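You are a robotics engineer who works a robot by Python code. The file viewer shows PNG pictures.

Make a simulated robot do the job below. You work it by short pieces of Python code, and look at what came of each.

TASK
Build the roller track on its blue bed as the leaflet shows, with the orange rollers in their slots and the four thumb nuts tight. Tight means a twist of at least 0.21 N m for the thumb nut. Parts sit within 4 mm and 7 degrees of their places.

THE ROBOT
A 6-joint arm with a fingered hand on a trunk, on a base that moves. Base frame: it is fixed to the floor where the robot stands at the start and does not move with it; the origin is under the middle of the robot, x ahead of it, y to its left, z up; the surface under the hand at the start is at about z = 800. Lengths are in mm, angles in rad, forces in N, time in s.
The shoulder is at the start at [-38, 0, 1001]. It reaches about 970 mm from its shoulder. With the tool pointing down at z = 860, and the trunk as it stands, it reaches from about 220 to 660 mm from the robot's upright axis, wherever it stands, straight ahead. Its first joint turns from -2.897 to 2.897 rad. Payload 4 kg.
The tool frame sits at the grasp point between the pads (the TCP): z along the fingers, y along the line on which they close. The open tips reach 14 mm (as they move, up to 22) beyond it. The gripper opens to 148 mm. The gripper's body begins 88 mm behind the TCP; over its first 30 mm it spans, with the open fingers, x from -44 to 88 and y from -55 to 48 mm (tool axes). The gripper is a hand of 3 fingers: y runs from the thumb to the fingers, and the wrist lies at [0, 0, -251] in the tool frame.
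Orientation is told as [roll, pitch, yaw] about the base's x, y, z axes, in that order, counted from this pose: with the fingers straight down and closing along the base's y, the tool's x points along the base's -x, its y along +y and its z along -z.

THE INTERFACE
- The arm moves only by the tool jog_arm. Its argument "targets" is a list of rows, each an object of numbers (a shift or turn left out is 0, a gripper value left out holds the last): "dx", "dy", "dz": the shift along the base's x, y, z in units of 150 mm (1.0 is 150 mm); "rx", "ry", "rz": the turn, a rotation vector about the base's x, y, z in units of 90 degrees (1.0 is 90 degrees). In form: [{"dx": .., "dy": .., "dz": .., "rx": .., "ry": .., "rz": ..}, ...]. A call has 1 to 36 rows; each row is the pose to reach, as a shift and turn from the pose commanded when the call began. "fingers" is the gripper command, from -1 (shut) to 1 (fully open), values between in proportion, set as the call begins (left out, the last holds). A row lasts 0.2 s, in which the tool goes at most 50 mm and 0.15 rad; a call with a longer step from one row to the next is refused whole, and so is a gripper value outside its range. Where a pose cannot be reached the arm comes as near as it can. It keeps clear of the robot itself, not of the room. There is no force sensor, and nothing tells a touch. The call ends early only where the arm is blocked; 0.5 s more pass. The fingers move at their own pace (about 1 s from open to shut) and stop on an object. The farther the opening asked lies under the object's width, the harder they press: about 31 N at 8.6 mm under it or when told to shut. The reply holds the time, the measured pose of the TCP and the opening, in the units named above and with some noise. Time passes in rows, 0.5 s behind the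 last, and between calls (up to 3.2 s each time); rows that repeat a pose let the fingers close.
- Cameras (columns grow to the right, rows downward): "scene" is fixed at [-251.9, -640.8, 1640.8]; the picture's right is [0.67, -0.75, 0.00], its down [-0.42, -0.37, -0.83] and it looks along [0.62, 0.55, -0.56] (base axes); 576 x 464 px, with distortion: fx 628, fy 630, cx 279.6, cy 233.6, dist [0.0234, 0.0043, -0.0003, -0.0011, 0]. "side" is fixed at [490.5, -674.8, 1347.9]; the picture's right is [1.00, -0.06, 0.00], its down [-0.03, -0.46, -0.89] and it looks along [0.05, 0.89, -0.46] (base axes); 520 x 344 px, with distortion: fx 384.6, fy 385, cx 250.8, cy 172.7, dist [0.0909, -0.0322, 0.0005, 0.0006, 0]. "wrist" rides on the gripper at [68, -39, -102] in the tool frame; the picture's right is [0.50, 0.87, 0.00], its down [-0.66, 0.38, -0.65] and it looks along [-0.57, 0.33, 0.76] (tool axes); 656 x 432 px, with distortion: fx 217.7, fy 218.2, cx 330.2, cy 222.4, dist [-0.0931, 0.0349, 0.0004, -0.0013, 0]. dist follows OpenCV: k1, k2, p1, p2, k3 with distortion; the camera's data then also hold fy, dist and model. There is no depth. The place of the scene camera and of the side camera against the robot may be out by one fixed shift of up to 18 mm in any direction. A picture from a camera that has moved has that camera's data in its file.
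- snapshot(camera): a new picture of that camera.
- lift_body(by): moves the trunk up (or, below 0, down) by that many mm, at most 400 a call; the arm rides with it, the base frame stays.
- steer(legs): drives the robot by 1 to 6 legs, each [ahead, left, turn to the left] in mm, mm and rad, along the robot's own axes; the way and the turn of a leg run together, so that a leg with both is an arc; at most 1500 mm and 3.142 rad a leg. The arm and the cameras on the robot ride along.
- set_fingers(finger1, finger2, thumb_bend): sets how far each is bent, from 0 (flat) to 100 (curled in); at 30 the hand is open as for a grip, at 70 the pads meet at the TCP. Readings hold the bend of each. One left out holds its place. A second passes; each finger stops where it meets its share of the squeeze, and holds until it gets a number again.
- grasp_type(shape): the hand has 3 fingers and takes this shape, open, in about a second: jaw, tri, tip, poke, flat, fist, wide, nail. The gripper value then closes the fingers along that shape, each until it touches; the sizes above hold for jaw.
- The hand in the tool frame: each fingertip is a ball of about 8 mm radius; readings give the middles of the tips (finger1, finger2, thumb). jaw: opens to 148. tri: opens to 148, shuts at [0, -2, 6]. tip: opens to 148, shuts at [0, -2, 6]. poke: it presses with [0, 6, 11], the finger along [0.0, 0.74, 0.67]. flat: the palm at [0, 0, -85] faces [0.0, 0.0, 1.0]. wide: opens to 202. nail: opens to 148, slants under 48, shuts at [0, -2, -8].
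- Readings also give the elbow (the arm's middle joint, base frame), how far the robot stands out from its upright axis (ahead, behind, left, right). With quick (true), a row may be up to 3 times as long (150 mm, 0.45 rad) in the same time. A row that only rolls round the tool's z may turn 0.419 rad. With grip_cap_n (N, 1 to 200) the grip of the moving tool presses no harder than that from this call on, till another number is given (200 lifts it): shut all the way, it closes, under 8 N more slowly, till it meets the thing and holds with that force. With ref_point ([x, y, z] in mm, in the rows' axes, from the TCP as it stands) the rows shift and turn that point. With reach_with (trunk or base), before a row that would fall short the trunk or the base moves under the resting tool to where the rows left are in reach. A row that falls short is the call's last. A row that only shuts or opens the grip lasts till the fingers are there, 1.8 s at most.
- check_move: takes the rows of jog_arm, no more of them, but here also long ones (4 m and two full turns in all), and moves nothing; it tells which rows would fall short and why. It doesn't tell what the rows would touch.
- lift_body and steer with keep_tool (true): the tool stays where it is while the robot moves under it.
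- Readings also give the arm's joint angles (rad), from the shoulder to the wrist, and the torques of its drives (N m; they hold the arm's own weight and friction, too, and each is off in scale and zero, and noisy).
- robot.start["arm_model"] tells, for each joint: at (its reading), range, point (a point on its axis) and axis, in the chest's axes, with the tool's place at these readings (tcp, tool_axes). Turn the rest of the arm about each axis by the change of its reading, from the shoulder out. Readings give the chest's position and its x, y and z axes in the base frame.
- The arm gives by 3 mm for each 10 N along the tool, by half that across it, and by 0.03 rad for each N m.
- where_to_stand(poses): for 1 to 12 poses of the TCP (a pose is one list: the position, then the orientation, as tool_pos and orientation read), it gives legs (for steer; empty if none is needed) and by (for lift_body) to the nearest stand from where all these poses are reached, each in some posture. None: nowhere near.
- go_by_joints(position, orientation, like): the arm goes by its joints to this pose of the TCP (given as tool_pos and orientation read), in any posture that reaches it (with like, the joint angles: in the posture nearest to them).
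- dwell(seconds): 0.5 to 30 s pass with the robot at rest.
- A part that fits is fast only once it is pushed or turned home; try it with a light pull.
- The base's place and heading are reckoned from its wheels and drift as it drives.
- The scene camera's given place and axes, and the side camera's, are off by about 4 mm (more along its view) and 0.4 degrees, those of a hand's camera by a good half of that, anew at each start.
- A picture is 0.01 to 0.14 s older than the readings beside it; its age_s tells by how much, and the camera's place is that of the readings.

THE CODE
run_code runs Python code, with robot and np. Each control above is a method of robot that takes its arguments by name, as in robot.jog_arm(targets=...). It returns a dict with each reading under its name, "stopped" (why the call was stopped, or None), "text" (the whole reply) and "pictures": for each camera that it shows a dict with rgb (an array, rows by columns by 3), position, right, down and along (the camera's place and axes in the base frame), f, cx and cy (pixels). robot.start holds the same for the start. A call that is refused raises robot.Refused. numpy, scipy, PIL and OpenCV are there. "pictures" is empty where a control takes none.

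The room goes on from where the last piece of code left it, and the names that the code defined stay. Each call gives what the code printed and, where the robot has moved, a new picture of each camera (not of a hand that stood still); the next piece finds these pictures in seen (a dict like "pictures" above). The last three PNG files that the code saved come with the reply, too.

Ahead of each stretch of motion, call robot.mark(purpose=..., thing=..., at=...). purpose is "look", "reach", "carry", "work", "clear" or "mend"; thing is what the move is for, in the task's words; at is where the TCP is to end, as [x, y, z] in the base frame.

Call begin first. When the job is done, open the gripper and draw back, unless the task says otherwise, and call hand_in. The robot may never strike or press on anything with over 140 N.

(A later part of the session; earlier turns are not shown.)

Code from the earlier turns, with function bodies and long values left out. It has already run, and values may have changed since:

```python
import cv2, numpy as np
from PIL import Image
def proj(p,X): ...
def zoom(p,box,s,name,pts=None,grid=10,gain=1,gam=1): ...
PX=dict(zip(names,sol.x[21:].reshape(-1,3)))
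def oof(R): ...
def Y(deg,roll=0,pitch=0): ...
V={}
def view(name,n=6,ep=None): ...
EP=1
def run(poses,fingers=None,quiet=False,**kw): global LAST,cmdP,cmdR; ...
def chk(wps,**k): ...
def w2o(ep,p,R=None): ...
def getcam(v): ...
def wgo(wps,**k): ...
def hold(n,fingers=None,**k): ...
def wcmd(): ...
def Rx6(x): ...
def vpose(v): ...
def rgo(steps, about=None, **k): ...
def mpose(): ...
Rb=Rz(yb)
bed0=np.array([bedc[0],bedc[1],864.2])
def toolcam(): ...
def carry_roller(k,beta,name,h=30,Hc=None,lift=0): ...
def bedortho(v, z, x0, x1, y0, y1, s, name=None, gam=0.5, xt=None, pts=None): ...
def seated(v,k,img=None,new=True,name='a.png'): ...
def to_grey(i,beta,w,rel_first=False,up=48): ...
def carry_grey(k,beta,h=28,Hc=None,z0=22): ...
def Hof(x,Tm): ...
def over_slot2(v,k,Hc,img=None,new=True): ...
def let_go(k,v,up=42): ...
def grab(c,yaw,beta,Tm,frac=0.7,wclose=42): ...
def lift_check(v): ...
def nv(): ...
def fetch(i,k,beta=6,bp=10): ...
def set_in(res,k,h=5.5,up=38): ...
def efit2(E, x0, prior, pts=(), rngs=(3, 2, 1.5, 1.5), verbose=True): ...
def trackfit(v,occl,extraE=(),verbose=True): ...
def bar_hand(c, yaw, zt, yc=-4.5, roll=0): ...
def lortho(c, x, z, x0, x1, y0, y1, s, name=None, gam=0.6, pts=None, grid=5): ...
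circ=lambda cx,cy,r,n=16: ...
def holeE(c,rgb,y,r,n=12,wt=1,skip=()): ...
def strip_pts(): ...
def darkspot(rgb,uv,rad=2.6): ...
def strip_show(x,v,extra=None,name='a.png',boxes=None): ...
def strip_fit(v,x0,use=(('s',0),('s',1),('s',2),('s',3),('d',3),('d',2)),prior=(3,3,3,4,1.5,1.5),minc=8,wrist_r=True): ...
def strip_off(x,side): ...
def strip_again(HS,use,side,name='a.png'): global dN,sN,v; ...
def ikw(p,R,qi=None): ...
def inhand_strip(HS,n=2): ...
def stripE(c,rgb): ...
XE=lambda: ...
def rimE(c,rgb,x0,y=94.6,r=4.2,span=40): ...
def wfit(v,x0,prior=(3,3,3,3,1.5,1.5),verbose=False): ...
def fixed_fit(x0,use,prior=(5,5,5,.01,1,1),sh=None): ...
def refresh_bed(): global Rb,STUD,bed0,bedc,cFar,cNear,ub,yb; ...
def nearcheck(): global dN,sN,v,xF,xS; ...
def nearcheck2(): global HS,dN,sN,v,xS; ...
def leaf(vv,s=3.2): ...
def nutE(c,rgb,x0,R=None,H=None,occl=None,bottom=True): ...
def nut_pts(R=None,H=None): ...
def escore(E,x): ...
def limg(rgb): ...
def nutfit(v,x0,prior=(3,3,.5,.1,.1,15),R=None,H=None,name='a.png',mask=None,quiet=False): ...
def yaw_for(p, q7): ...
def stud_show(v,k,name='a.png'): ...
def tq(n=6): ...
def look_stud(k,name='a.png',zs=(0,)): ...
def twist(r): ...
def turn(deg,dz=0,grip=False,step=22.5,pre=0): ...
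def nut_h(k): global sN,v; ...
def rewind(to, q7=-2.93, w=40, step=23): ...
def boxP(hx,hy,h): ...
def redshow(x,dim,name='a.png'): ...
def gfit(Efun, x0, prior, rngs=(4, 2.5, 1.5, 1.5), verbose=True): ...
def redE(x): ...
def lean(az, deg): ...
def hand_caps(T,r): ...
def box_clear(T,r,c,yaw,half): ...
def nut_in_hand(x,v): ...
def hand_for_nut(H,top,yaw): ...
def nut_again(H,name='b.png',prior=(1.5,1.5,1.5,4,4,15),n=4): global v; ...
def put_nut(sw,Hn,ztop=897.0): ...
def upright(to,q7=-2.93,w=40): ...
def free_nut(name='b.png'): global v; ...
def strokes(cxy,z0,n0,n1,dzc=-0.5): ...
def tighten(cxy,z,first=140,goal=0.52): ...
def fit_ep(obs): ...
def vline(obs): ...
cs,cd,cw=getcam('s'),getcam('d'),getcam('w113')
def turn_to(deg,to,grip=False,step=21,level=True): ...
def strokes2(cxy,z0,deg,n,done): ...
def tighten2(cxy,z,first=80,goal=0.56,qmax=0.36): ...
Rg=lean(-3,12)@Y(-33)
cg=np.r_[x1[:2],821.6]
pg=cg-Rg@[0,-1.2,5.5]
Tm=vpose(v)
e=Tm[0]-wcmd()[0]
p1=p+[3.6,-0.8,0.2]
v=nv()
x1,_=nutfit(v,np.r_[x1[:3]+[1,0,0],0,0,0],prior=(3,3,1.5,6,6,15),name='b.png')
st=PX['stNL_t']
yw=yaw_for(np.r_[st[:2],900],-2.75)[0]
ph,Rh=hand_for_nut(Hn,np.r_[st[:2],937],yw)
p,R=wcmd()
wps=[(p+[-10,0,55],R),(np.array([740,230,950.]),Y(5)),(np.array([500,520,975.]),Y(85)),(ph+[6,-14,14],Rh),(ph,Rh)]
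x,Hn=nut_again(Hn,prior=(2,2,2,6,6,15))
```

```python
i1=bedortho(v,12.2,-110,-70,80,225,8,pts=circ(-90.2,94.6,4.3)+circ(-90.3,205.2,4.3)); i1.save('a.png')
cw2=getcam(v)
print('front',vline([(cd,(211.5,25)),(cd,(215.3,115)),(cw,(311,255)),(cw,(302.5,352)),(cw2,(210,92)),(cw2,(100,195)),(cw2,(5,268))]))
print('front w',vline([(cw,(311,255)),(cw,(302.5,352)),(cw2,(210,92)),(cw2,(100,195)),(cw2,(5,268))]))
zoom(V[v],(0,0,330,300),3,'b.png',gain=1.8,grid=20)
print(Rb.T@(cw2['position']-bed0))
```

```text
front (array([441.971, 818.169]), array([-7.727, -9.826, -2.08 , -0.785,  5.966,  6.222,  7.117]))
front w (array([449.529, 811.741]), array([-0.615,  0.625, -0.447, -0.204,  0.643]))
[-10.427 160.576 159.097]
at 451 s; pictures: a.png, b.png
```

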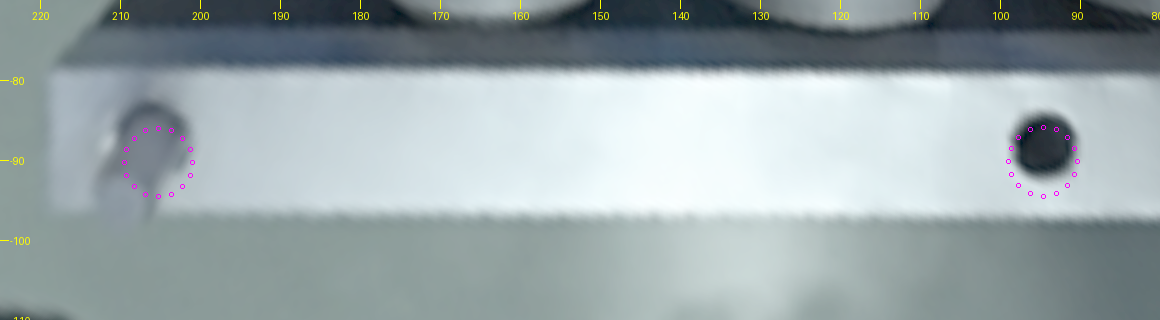

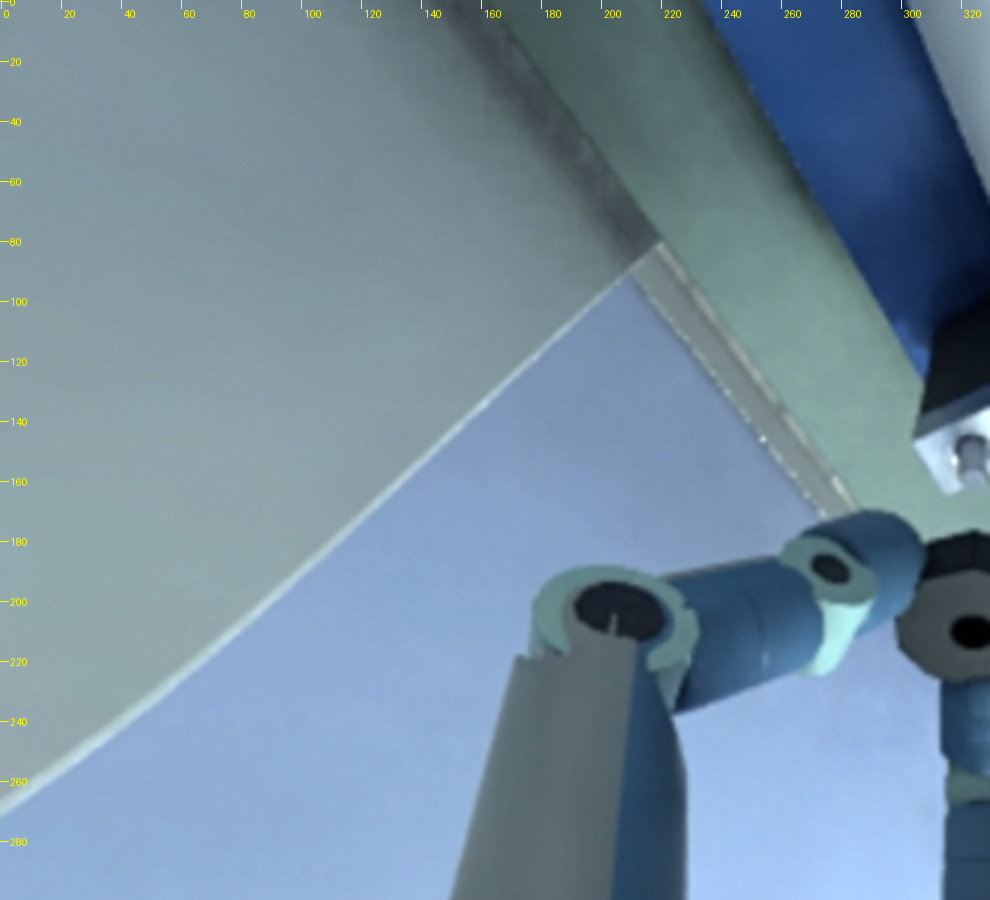

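```python
sw=bed0+Rb@np.array([-87.9,205.4,0]); print(sw)
r=put_nut(sw,Hn)
x,H2=nut_again(Hn); print(x,H2,mpose()[0],wcmd()[0],r['joint torques'])
bedortho(v,12.2,-110,-70,80,225,8,pts=circ(-90.2,94.6,4.3)+circ(-90.3,205.2,4.3)).save('a.png')
```

```text
[390.569 716.149 864.2  ]
shift [3.143 0.085 0.   ] tilt [-3.103 -5.034  0.   ]
  err [-0.  -1.5 -0.4] [ 0.06  0.04 -0.34] rows 5
left [-0.98   0.702  0.   ] 913.3156683877943
t 454.2 stopped: None | pos [385.3, 714.4, 903.6] ori [0.021, -0.056, 2.249] w 29.4 
  tips [[13.6, 10.5, 4.1], [-14.8, 10.3, 3.4], [-0.2, -21.5, 4.0]] bend [66.0, 66.0, 62.0] 
  q [-0.958, 0.799, 0.0, 1.496, -0.03, 0.794, -2.834] tq [-2.14, -9.55, -1.28, -1.7, -0.03, -0.42, 0.09] 
  base [86.4, 232.4, 0.008] chest [38.4, 228.7, 1155.7] [0.9951, 0.0094, -0.0986] travel [-300.0, 17.0] out [415.0, 260.0, 532.0, 260.0]
  err [ 0.2 -0.9  8.8] [ 0.29 -0.06 -0.35] rows 7
w128 nut [393.4 715.8 907.8   2.7   5.   17.5] score 7.73 in hand [ 0.3 -1.7 -4.1] axis [2.4 0.5]
[393.413 715.765 907.804   2.671   5.042  17.537] (array([ 0.314, -1.671, -4.077]), array([ 0.042,  0.008, -0.999])) [391.699 715.102 903.787] [390.725 715.304 894.771] [-2.14, -9.55, -1.28, -1.7, -0.03, -0.42, 0.09]
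at 454 s; pictures: scene, wrist, side, b.png, a.png
```

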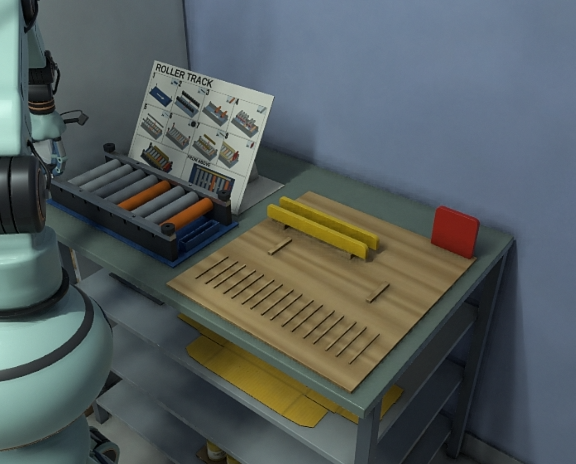

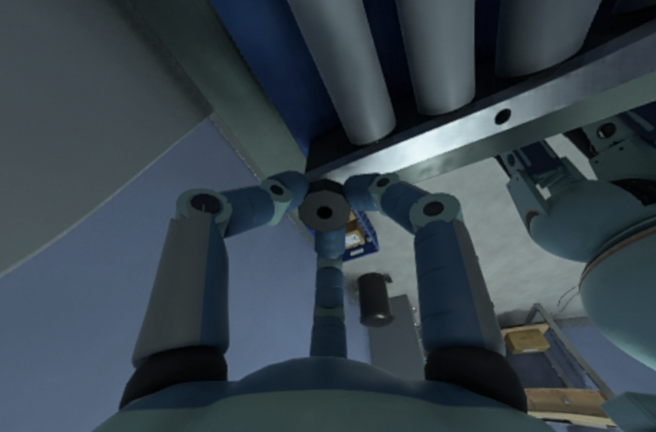

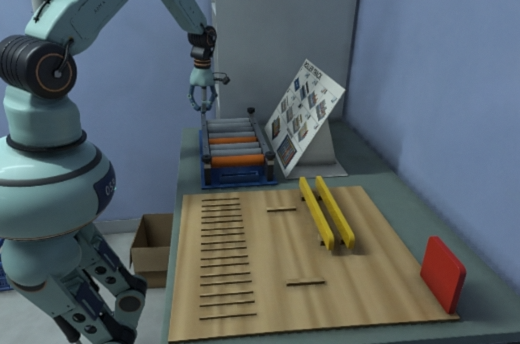

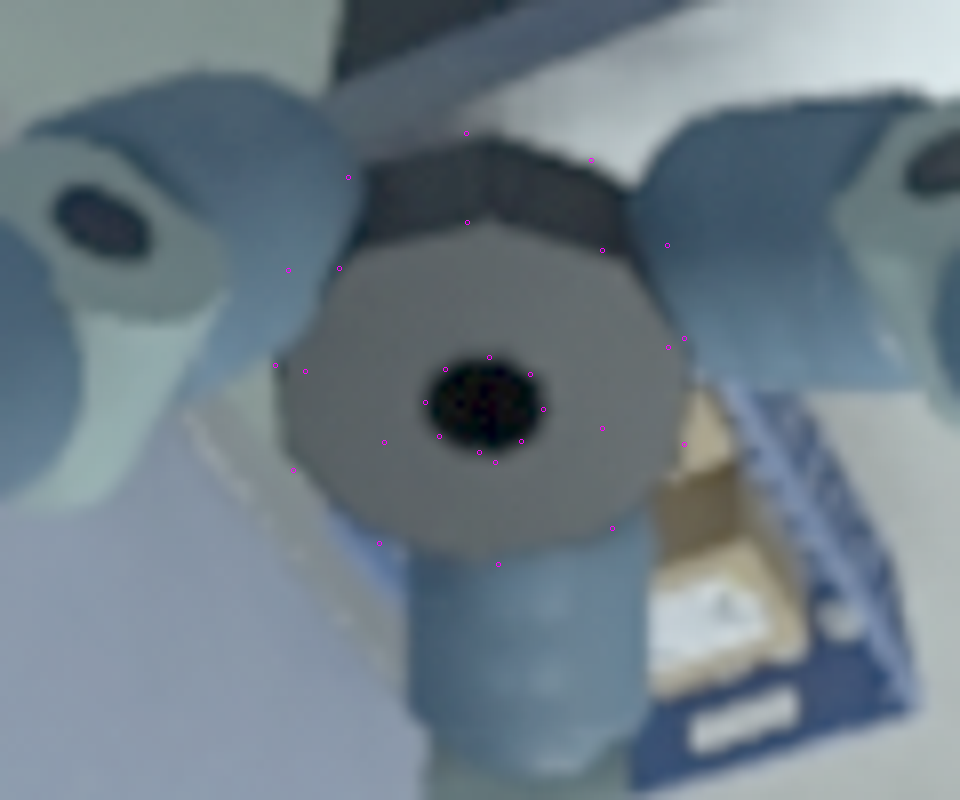

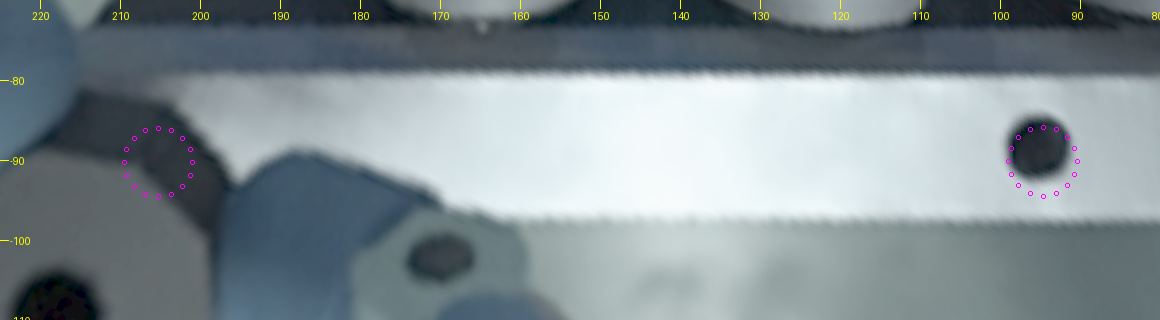

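```python
robot.mark(purpose='mend',thing='fourth thumb nut, re-centre over the stud',at=[float(x) for x in w2o(EP,np.r_[389,715,908])])
r=rgo([([0,0,9],[0,0,0]),([-1.5,-0.3,14],[0,0,0])],v=8,blend=2)
x,Hn=nut_again(H2,prior=(2,2,2,5,5,15),n=8); print(x,Hn,mpose()[0],wcmd()[0],r['joint torques'])
print('bottom',x[:3]-18.5*Rx6(x)[:,2], Rb.T@(x[:3]-18.5*Rx6(x)[:,2]-bed0))
bedortho(v,12.2,-110,-70,80,225,8,pts=circ(-88,94.8,4.3)+circ(-88,205.4,4.3)).save('a.png')
```

```text
t 455.3 stopped: None | pos [382.3, 712.8, 909.7] ori [0.025, -0.051, 2.25] w 29.0 
  tips [[13.6, 10.5, 4.1], [-14.8, 10.3, 3.4], [-0.5, -21.6, 4.6]] bend [66.0, 66.0, 62.0] 
  q [-0.962, 0.784, 0.0, 1.504, -0.033, 0.806, -2.827] tq [-2.36, -19.49, -1.33, -5.61, -0.08, -0.05, 0.1] 
  base [86.4, 232.4, 0.008] chest [38.5, 231.0, 1155.6] [0.995, 0.0095, -0.0993] travel [-300.0, 17.0] out [412.0, 260.0, 533.0, 260.0]
  err [-1.3 -2.2  0.9] [-0.07 -0.07 -0.28] rows 4
w129 nut [389.8 715.6 910.9   3.    2.9   8. ] score 7.63 in hand [-0.6 -1.4 -2.4] axis [1.  0.4]
[389.802 715.565 910.863   3.01    2.921   7.962] (array([-0.553, -1.394, -2.393]), array([ 0.018,  0.006, -1.   ])) [388.923 714.327 908.48 ] [389.225 715.004 908.771] [-2.36, -19.49, -1.33, -5.61, -0.08, -0.05, 0.1]
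bottom [388.709 716.363 892.412] [-89.738 205.754  28.212]
at 455 s; pictures: scene, wrist, side, b.png, a.png
```

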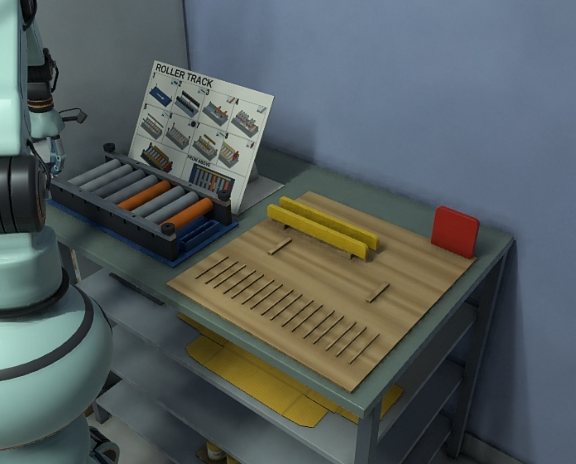

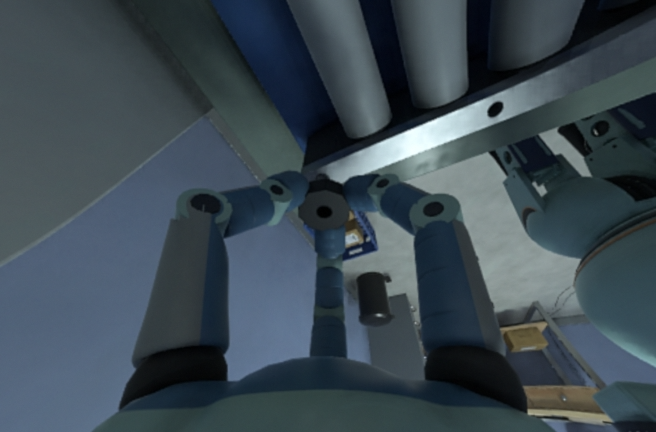

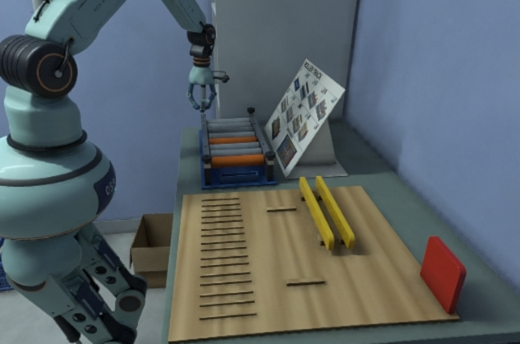

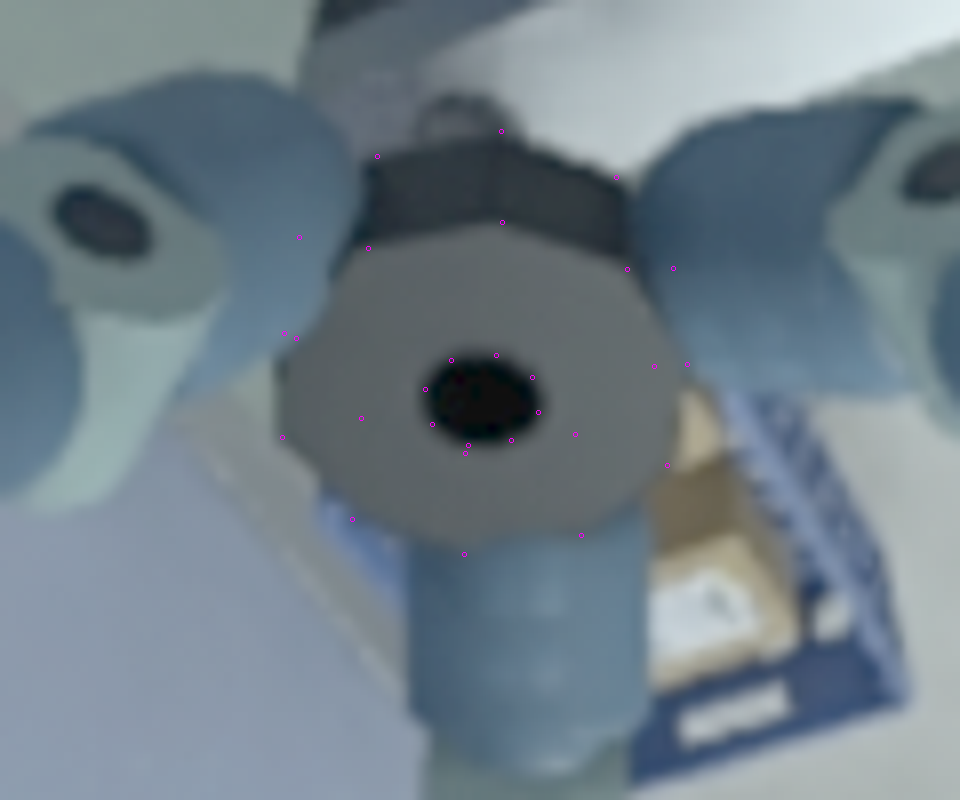

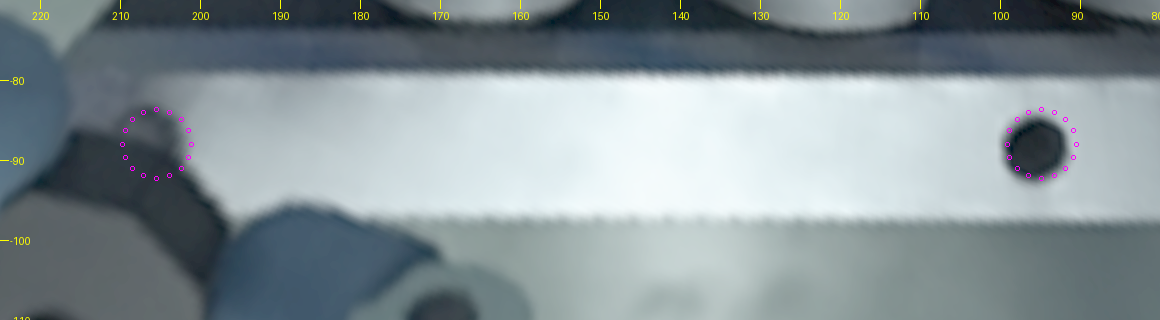

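```python
Hn=(np.array([0.2,-1.7,-3.9]),np.array([0.028,0.007,-1.0]))
Tm=vpose(v); a=Tm[1]@Hn[1]; nb=Tm[0]+Tm[1]@Hn[0]-18.5*a; rv=np.degrees(np.cross(a,[0,0,1])); print(nb,Rb.T@(nb-bed0),rv)
r=rgo([([0,0,-3],rv*0.85)],about=nb,v=3,w=.03,blend=1)
v=nv(); view(v,8); Tm=vpose(v); a=Tm[1]@Hn[1]; nb=Tm[0]+Tm[1]@Hn[0]-18.5*a; print('bottom',nb,Rb.T@(nb-bed0),np.degrees(a))
bedortho(v,12.2,-110,-70,80,225,8,pts=circ(-88,94.8,4.3)+circ(-88,205.4,4.3)).save('a.png')
```

```text
[389.387 716.08  893.875] [-89.083 205.422  29.675] [-2.955 -3.715  0.   ]
t 456.6 stopped: None | pos [382.5, 715.0, 904.8] ori [0.008, 0.015, 2.25] w 28.9 
  tips [[13.6, 10.5, 4.1], [-14.8, 10.3, 3.4], [-0.5, -21.6, 4.6]] bend [66.0, 66.0, 62.0] 
  q [-0.993, 0.794, 0.0, 1.499, -0.131, 0.808, -2.728] tq [-2.38, -19.47, -1.16, -5.64, -0.16, -0.13, 0.09] 
  base [86.4, 232.4, 0.008] chest [38.6, 231.0, 1155.6] [0.995, 0.0094, -0.0993] travel [-300.0, 17.0] out [405.0, 260.0, 543.0, 260.0]
  err [-0.3 -0.6 -1. ] [ 0.09 -0.03 -0.3 ] rows 4
bottom [388.291 716.18  890.462] [-90.169 205.604  26.262] [ 0.591 -0.682 57.313]
at 457 s; pictures: scene, wrist, side, a.png
```

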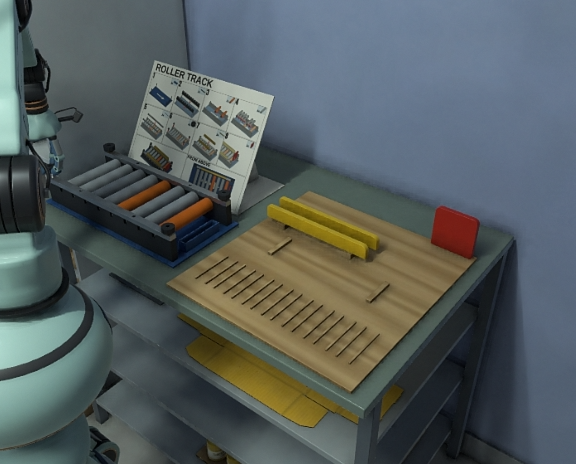

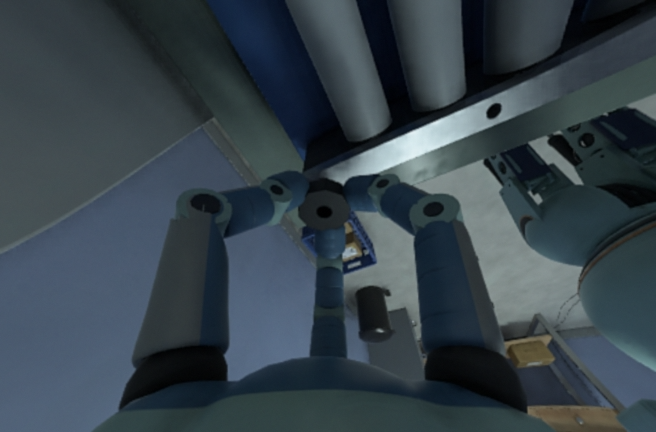

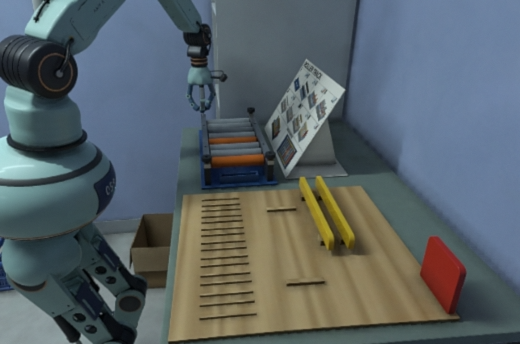

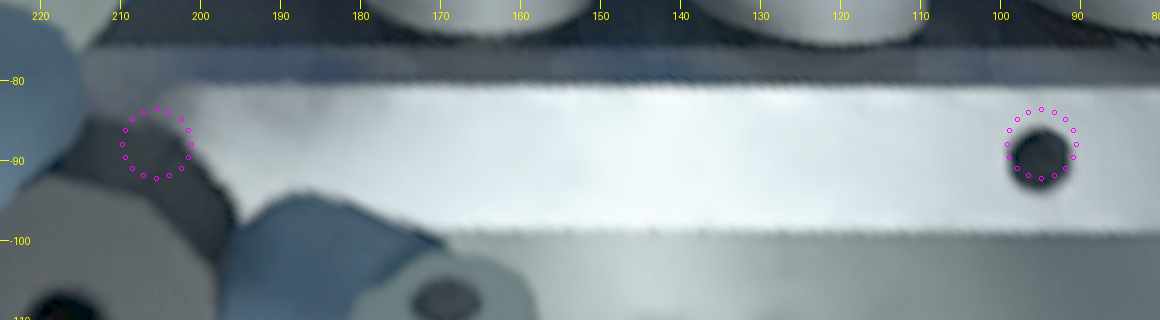

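```python
robot.mark(purpose='carry',thing='fourth thumb nut onto the near-left stud',at=[float(x) for x in w2o(EP,np.r_[389,715,896])])
r=rgo([([0.4,0,-1.5],[0,0,0]),([0.4,0,-6],[0,0,0])],v=3,blend=1)
if abs(mpose()[0][2]-wcmd()[0][2])<1.8 and r['joint torques'][1]<-17.5:
    r=rgo([([0,0,-4.5],[0,0,0])],v=3,blend=1)
x,H2=nut_again(Hn); print(x,H2,mpose()[0],wcmd()[0],r['joint torques'])
```

```text
t 457.9 stopped: None | pos [382.3, 713.9, 898.8] ori [0.008, 0.015, 2.251] w 28.5 
  tips [[11.9, 8.6, 3.0], [-12.6, 10.3, 1.9], [0.7, -19.0, 3.8]] bend [68.0, 68.0, 62.0] 
  q [-0.991, 0.803, 0.0, 1.501, -0.131, 0.798, -2.73] tq [-2.03, -19.26, -1.29, -5.67, -0.3, 0.02, 0.16] 
  base [86.4, 232.4, 0.008] chest [38.5, 231.0, 1155.6] [0.995, 0.0095, -0.0992] travel [-300.0, 17.0] out [406.0, 260.0, 543.0, 260.0]
  err [-0.9 -1.7 -1. ] [ 0.09 -0.03 -0.24] rows 4
t 458.8 stopped: None | pos [382.5, 715.7, 895.2] ori [0.005, 0.015, 2.249] w 28.5 
  tips [[12.4, 9.6, 2.8], [-12.6, 10.3, 1.9], [0.7, -19.0, 3.8]] bend [67.0, 68.0, 62.0] 
  q [-0.991, 0.81, 0.0, 1.501, -0.133, 0.789, -2.726] tq [-2.19, -17.91, -1.26, -4.96, -0.43, -0.26, 0.17] 
  base [86.4, 232.4, 0.008] chest [38.3, 230.8, 1155.6] [0.995, 0.0095, -0.099] travel [-300.0, 17.0] out [405.0, 260.0, 543.0, 260.0]
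  err [-0.7  0.1 -0.1] [ 0.2  -0.16 -0.35] rows 4
w131 nut [388.5 716.4 899.3  -1.9   1.5  22.6] score 7.17 in hand [-0.1 -1.9 -3.6] axis [1.6 2.5]
[388.502 716.433 899.337  -1.882   1.469  22.615] (array([-0.086, -1.905, -3.61 ]), array([ 0.029,  0.044, -0.999])) [387.076 715.135 895.738] [388.804 715.657 895.272] [-2.19, -17.91, -1.26, -4.96, -0.43, -0.26, 0.17]
at 459 s; pictures: scene, wrist, side, b.png
```

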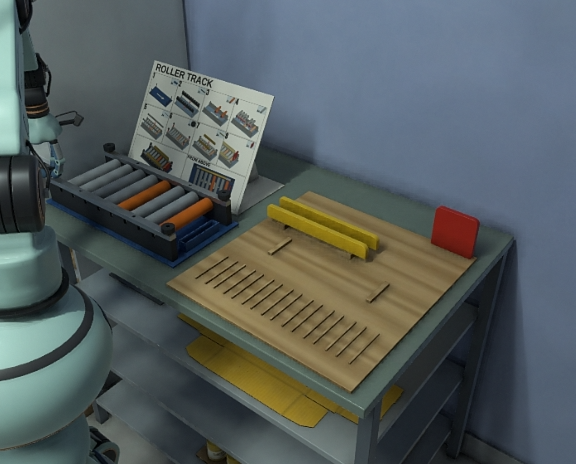

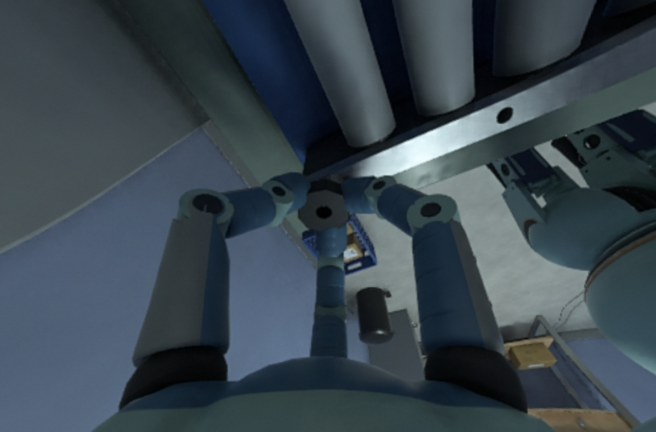

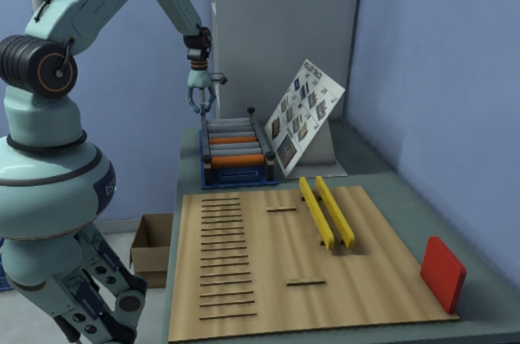

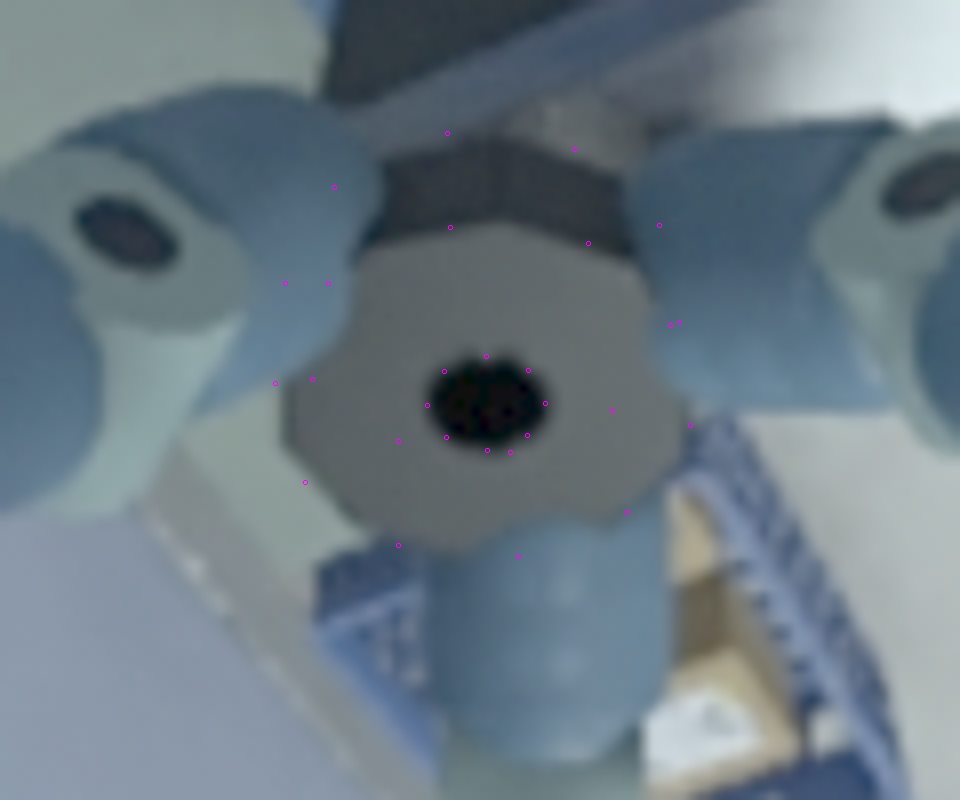

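```python
robot.mark(purpose='work',thing='screw down the fourth thumb nut',at=[float(x) for x in w2o(EP,np.r_[389,716,895])])
p,R=wcmd()
r=turn_to(230,[389.0,716.5,p[2]-1.8])
x,H2=nut_again(Hn,prior=(2,2,1.5,3,3,20)); print(x,H2,np.degrees(oof(wcmd()[1])))
```

```text
err [ 2.  -1.4  0.1] [ 0.23 -0.04 -0.17] rows 11
   q7 1.27 tq [-5.27, -16.97, -1.27, -2.36, 1.25, 1.22, 0.2] p [391.4 716.7 894.6] cmd [389.  716.5 893.5] tips [[12.4, 9.6, 2.8], [-12.6, 10.3, 1.9], [0.7, -19.0, 3.8]] twist 0.3
w132 nut [389.8 716.5 897.4   0.5  -1.5  28.3] score 6.35 in hand [-0.5 -1.6 -2.8] axis [ 1.7 -0.7]
[389.781 716.457 897.377   0.534  -1.543  28.291] (array([-0.514, -1.574, -2.818]), array([ 0.029, -0.012, -1.   ])) [   0.      0.   -101.42]
at 461 s; pictures: scene, wrist, side, b.png
```

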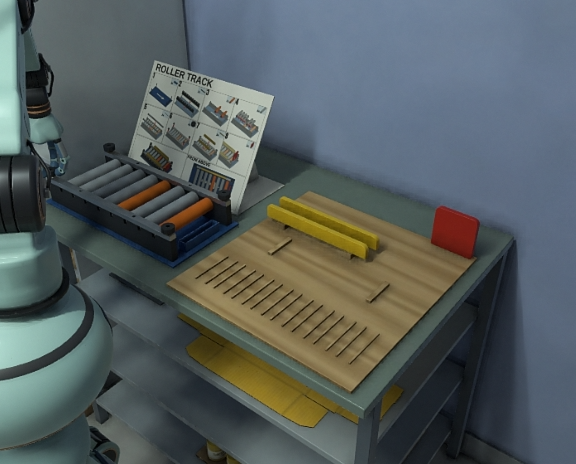

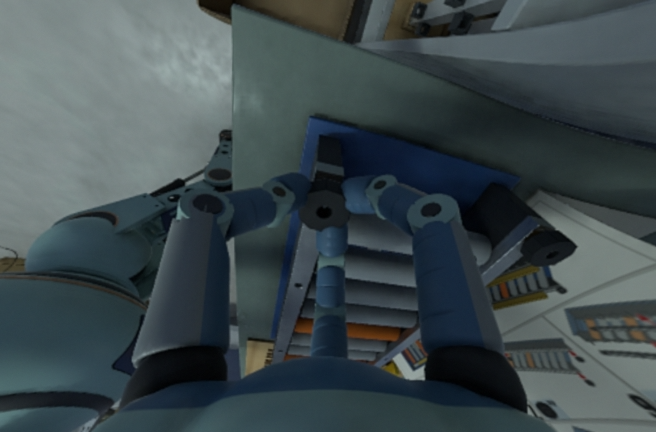

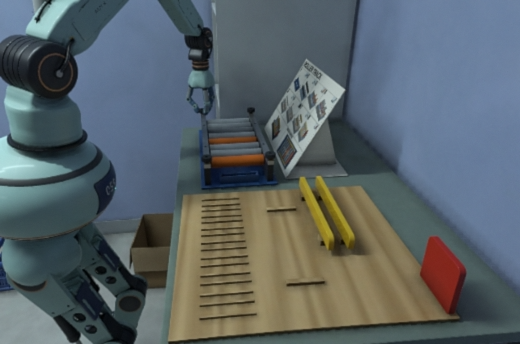

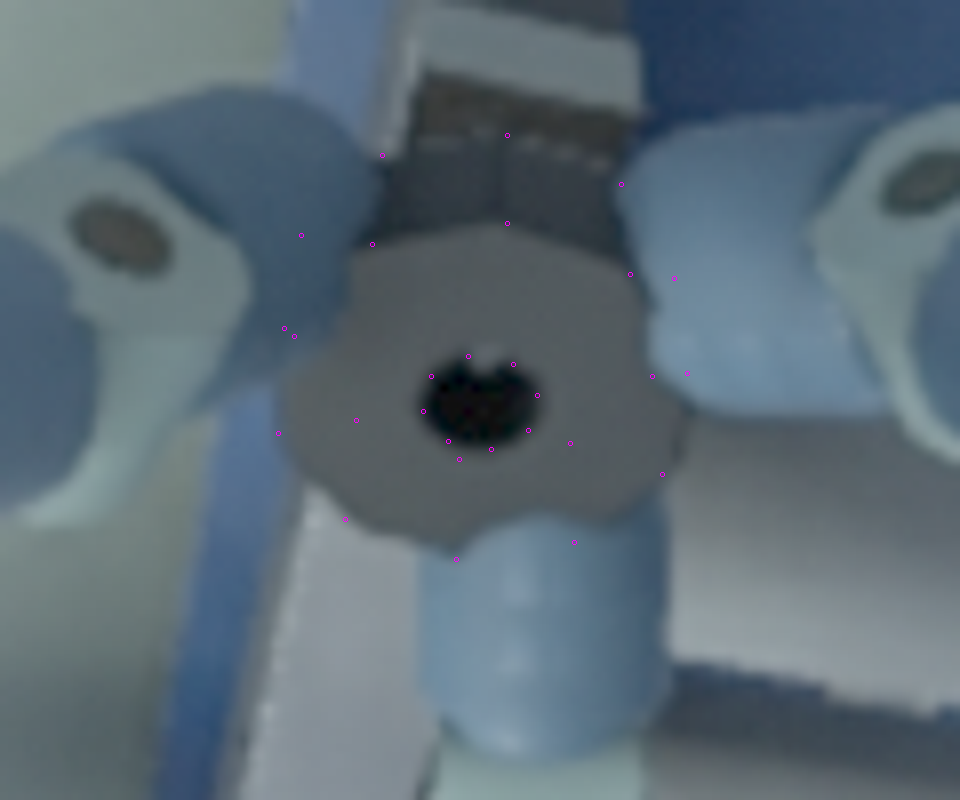

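```python
r=rewind([389.3,716.3,899.0]); x,Tm=free_nut()
ims=[]
for k in ['w116','w117','w118','w119','w120','w121','w122','w123',v]:
    c=getcam(k); T=vpose(k); u=np.round(proj(c,T[0]+T[1]@[1.2,-.7,0])).astype(int)
    ims.append(zoom(V[k],(u[0]-14,u[1]-14,u[0]+14,u[1]+14),12,'t.png',gam=.5,grid=0))
W=Image.new('RGB',(336*3,336*3))
for i,im in enumerate(ims): W.paste(im,(336*(i%3),336*(i//3)))
W.save('a.png')
```

```text
err [-1.1 -2.3  0.6] [-0.27 -0.14 -0.11] rows 12
   q7 -2.92 [-2.57, -19.88, -1.32, -5.61, -0.08, -0.4, 0.12] w 35.8
w133 nut [389.8 715.7 898.6   0.2   0.1  -7.6] score 8.43 in hand [ 0.1 -1.8 -0.6] axis [ 0.3 -0. ]
at 465 s; pictures: scene, wrist, side, b.png, t.png, a.png
```

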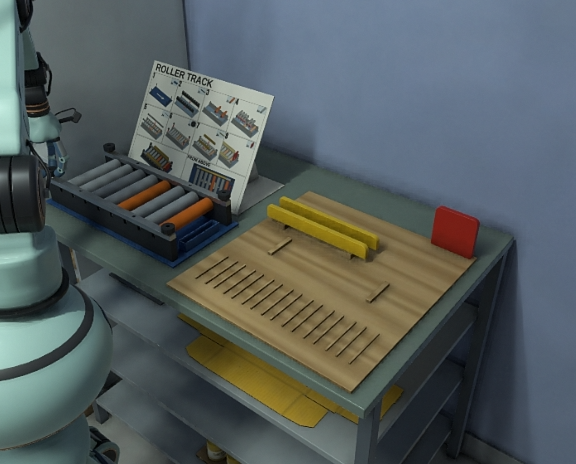

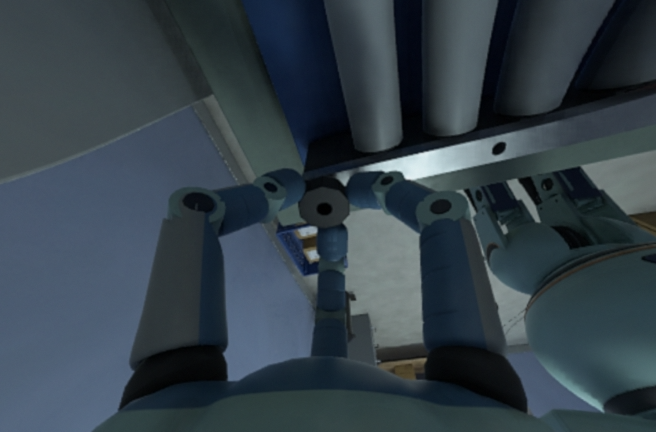

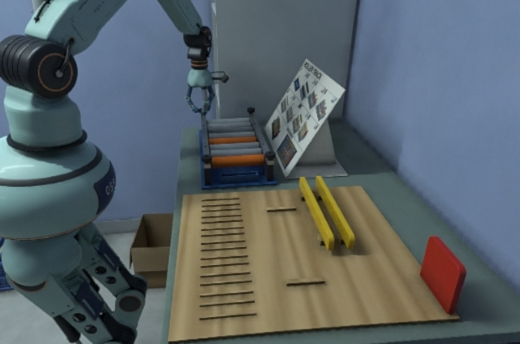

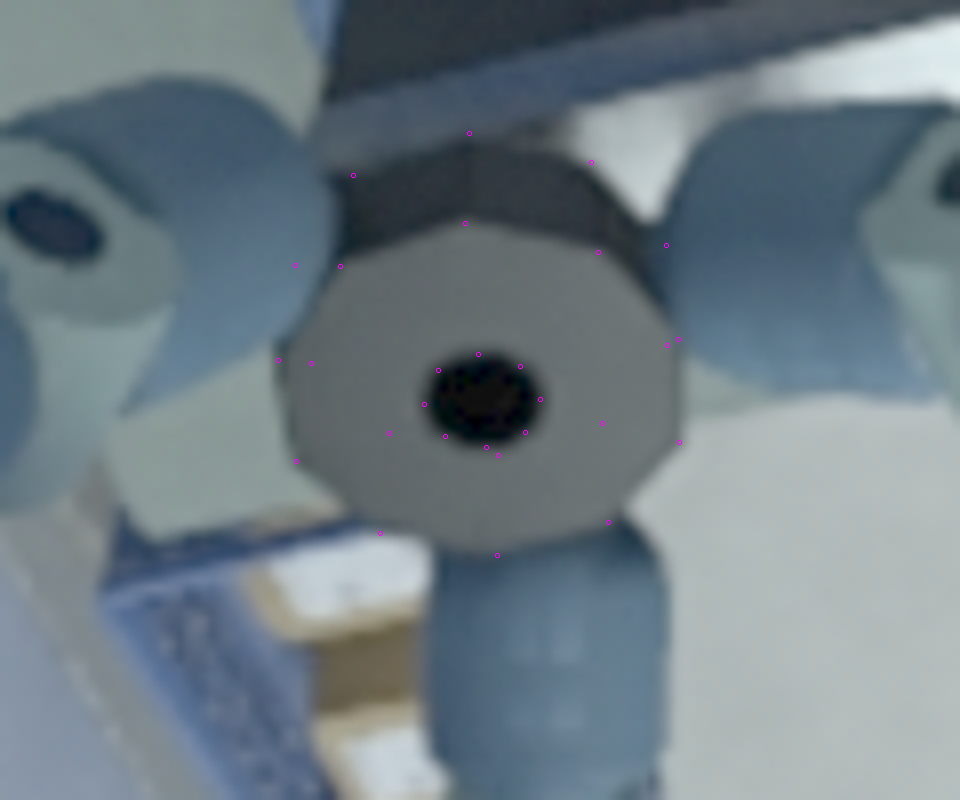

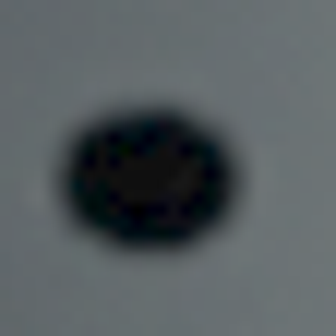

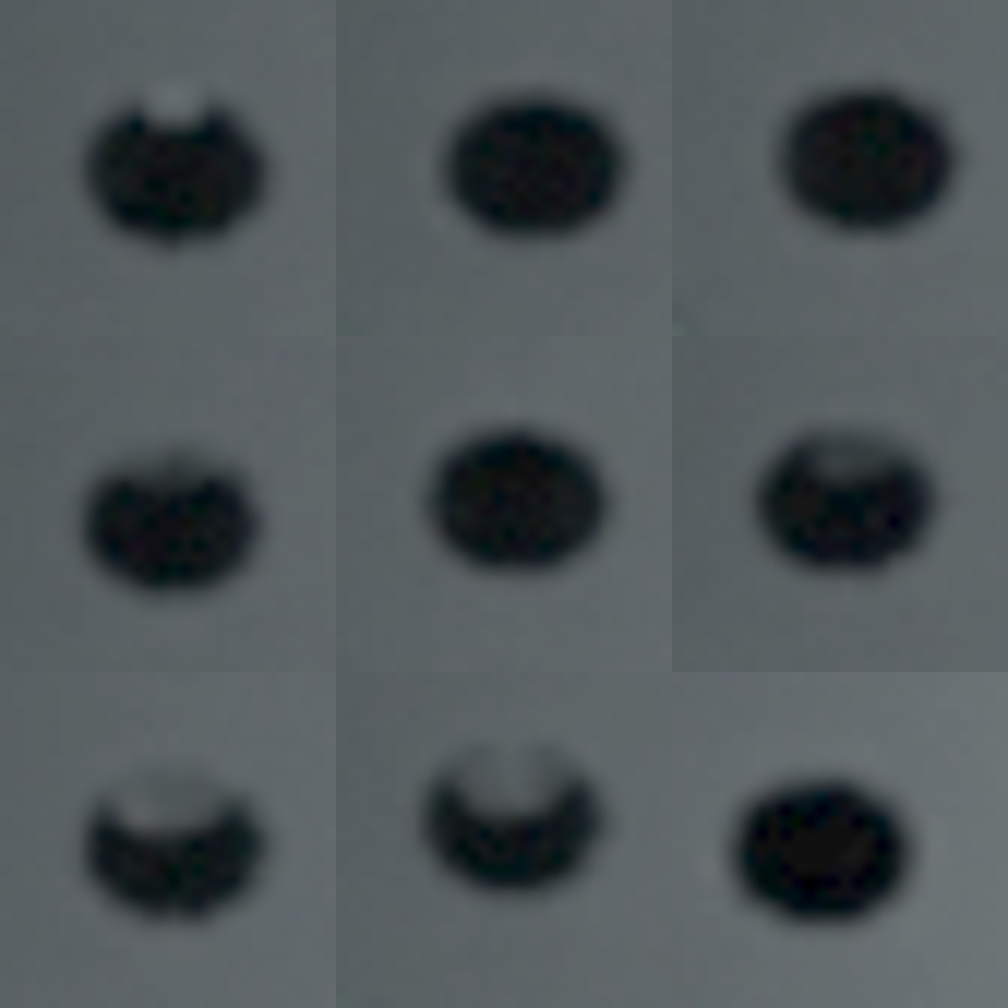

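```python
print(r['fingertips'],r['finger bend'] if 'finger bend' in r else '')
r=turn(245,dz=-.85,grip=True,pre=.3); done=475
def strokes3(cxy,z0,deg,n,done,w=42):
    for i in range(n):
        z=z0-done/360*1.25
        r=rewind([cxy[0],cxy[1],z-0.3],w=w); x,Tm=free_nut()
        r=turn(deg,dz=-deg/360*1.25,grip=True,pre=.3); done+=deg
        if r['joint torques'][6]>0.3 or twist(r)<-8: print('snug early'); break
    return r,done
r,done=strokes3([389.8,716.3],900.6,245,2,done); print(done)
```

```text
[[16.9, 10.9, 4.0], [-16.2, 11.5, 3.5], [0.0, -23.7, 3.9]] 
  err [1.8 0.1 1. ] [ 0.28 -0.08  0.06] rows 12
   q7 1.34 tq [-6.5, -18.83, -1.25, -3.19, 1.16, 0.97, 0.18] z 897.2 cmd 897.9 tips [[15.3, 9.7, 4.0], [-12.7, 11.6, 2.9], [-0.5, -21.0, 4.3]] twist -3.7
  err [-0.7 -0.8  0.1] [-0.04  0.04 -0.11] rows 12
   q7 -2.92 [-1.53, -19.55, -1.35, -5.04, -0.35, 0.03, 0.12] w 38.6
w134 nut [390.6 715.9 899.1   0.2   0.2   6.8] score 8.50 in hand [ 0.7 -0.9 -0.9] axis [ 0.3 -0. ]
  err [ 0.8  1.1 -1.1] [ 0.48 -0.2  -0.34] rows 12
   q7 1.35 tq [-1.85, -19.96, -1.24, -3.12, -0.2, 1.5, 0.18] z 896.2 cmd 897.5 tips [[15.7, 6.6, 4.2], [-16.2, 11.4, 2.9], [-0.3, -20.2, 2.5]] twist -4.1
  err [-3.1 -2.2  0.1] [-0.04  0.04 -0.05] rows 12
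   q7 -2.93 [-2.05, -19.59, -1.2, -5.22, 0.05, -0.08, 0.18] w 38.4
w135 nut [388.  715.8 898.9   0.2   0.2  17.3] score 8.32 in hand [ 0.9 -1.9 -0.4] axis [ 0.2 -0.1]
  err [-0.2  1.7 -1. ] [ 0.37 -0.16 -0.45] rows 12
   q7 1.35 tq [-2.3, -18.12, -1.25, -2.11, 0.36, 2.28, 0.21] z 896.1 cmd 896.6 tips [[16.3, 5.4, 4.6], [-14.9, 12.6, 5.0], [0.1, -20.6, 3.0]] twist -6.8
965
at 481 s; pictures: scene, wrist, side, b.png
```

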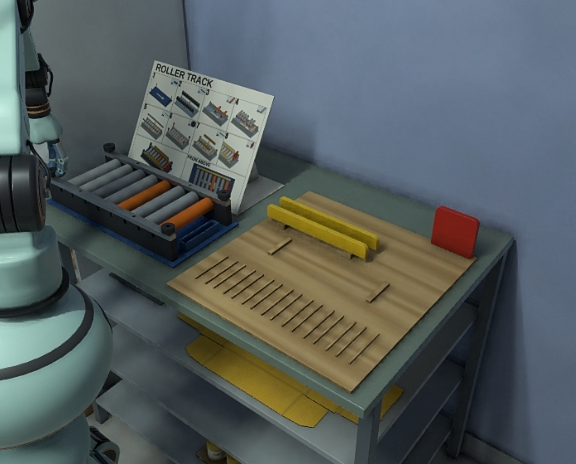

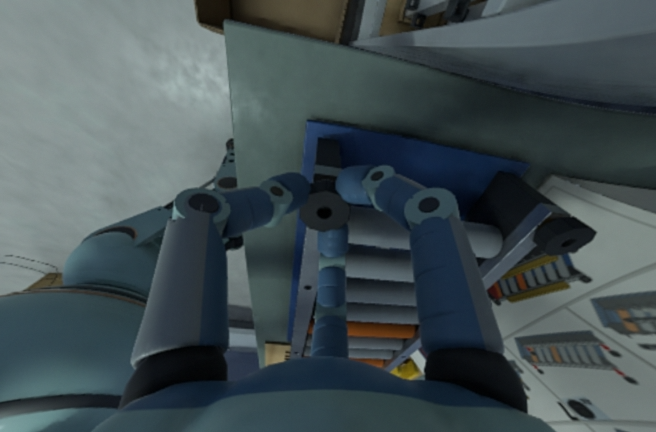

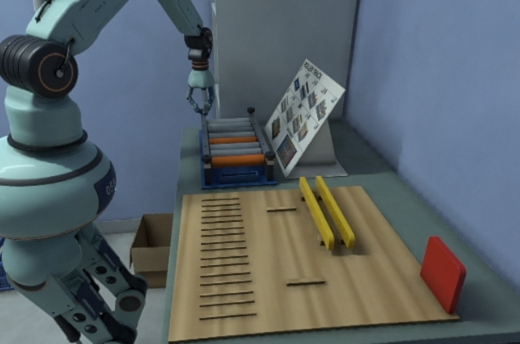

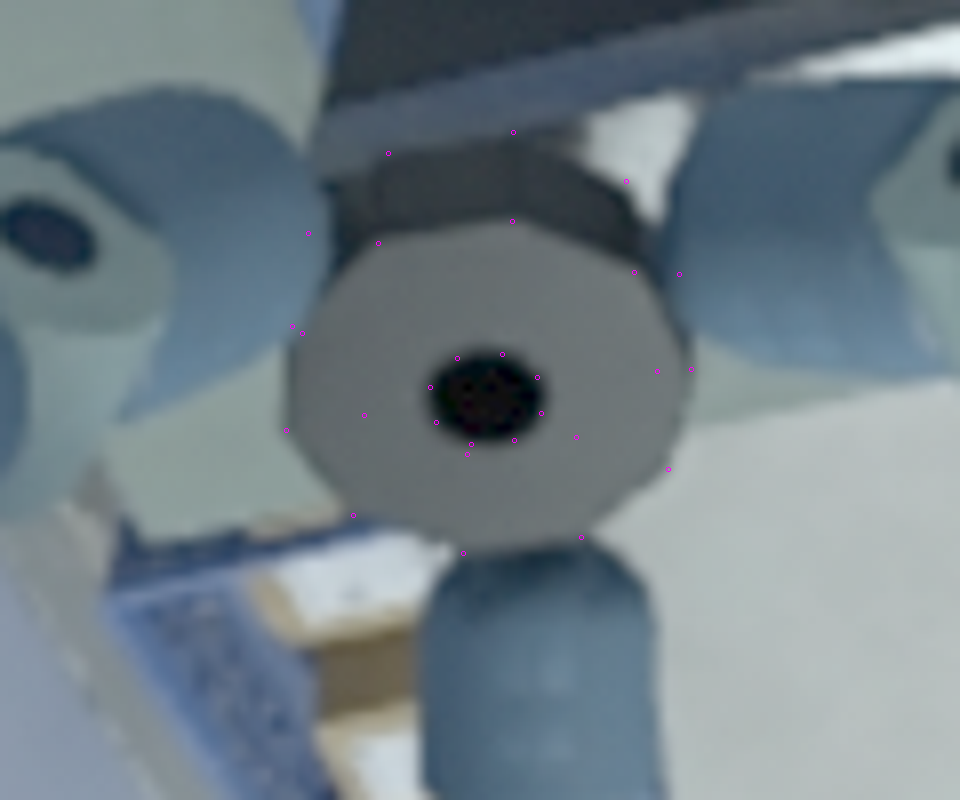

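```python
r=hold(2,fingers=60); 
v=nv(); view(v,6); Tm=vpose(v); x,_=nutfit(v,np.r_[389.8,716.4,898.5,0,0,0],prior=(2,2,2,.3,.3,15),name='b.png')
```

```text
t 482.1 stopped: None | pos [382.8, 715.0, 896.6] ori [-0.002, 0.0, -1.84] w 61.1 
  tips [[34.1, 18.8, 4.9], [-32.5, 18.9, 5.3], [0.0, -38.2, 6.2]] bend [54.0, 54.0, 54.0] 
  q [-0.986, 0.805, 0.0, 1.511, -0.115, 0.775, 1.346] tq [-2.24, -19.39, -1.3, -5.65, -0.14, -0.13, 0.11] 
  base [86.4, 232.4, 0.008] chest [37.5, 231.6, 1154.9] [0.995, 0.0094, -0.0992] travel [-300.0, 17.0] out [363.0, 260.0, 585.0, 260.0]
  err [-1.4 -1.3 -0. ] [ 0.03  0.11 -0.1 ] rows 2
w136 nut [389.7 716.2 896.6   0.1  -0.2  27. ] score 6.91 in hand [ 2.1  1.1 -0.5] axis [ 0.3 -0.2]
at 482 s; pictures: scene, wrist, side, b.png
```

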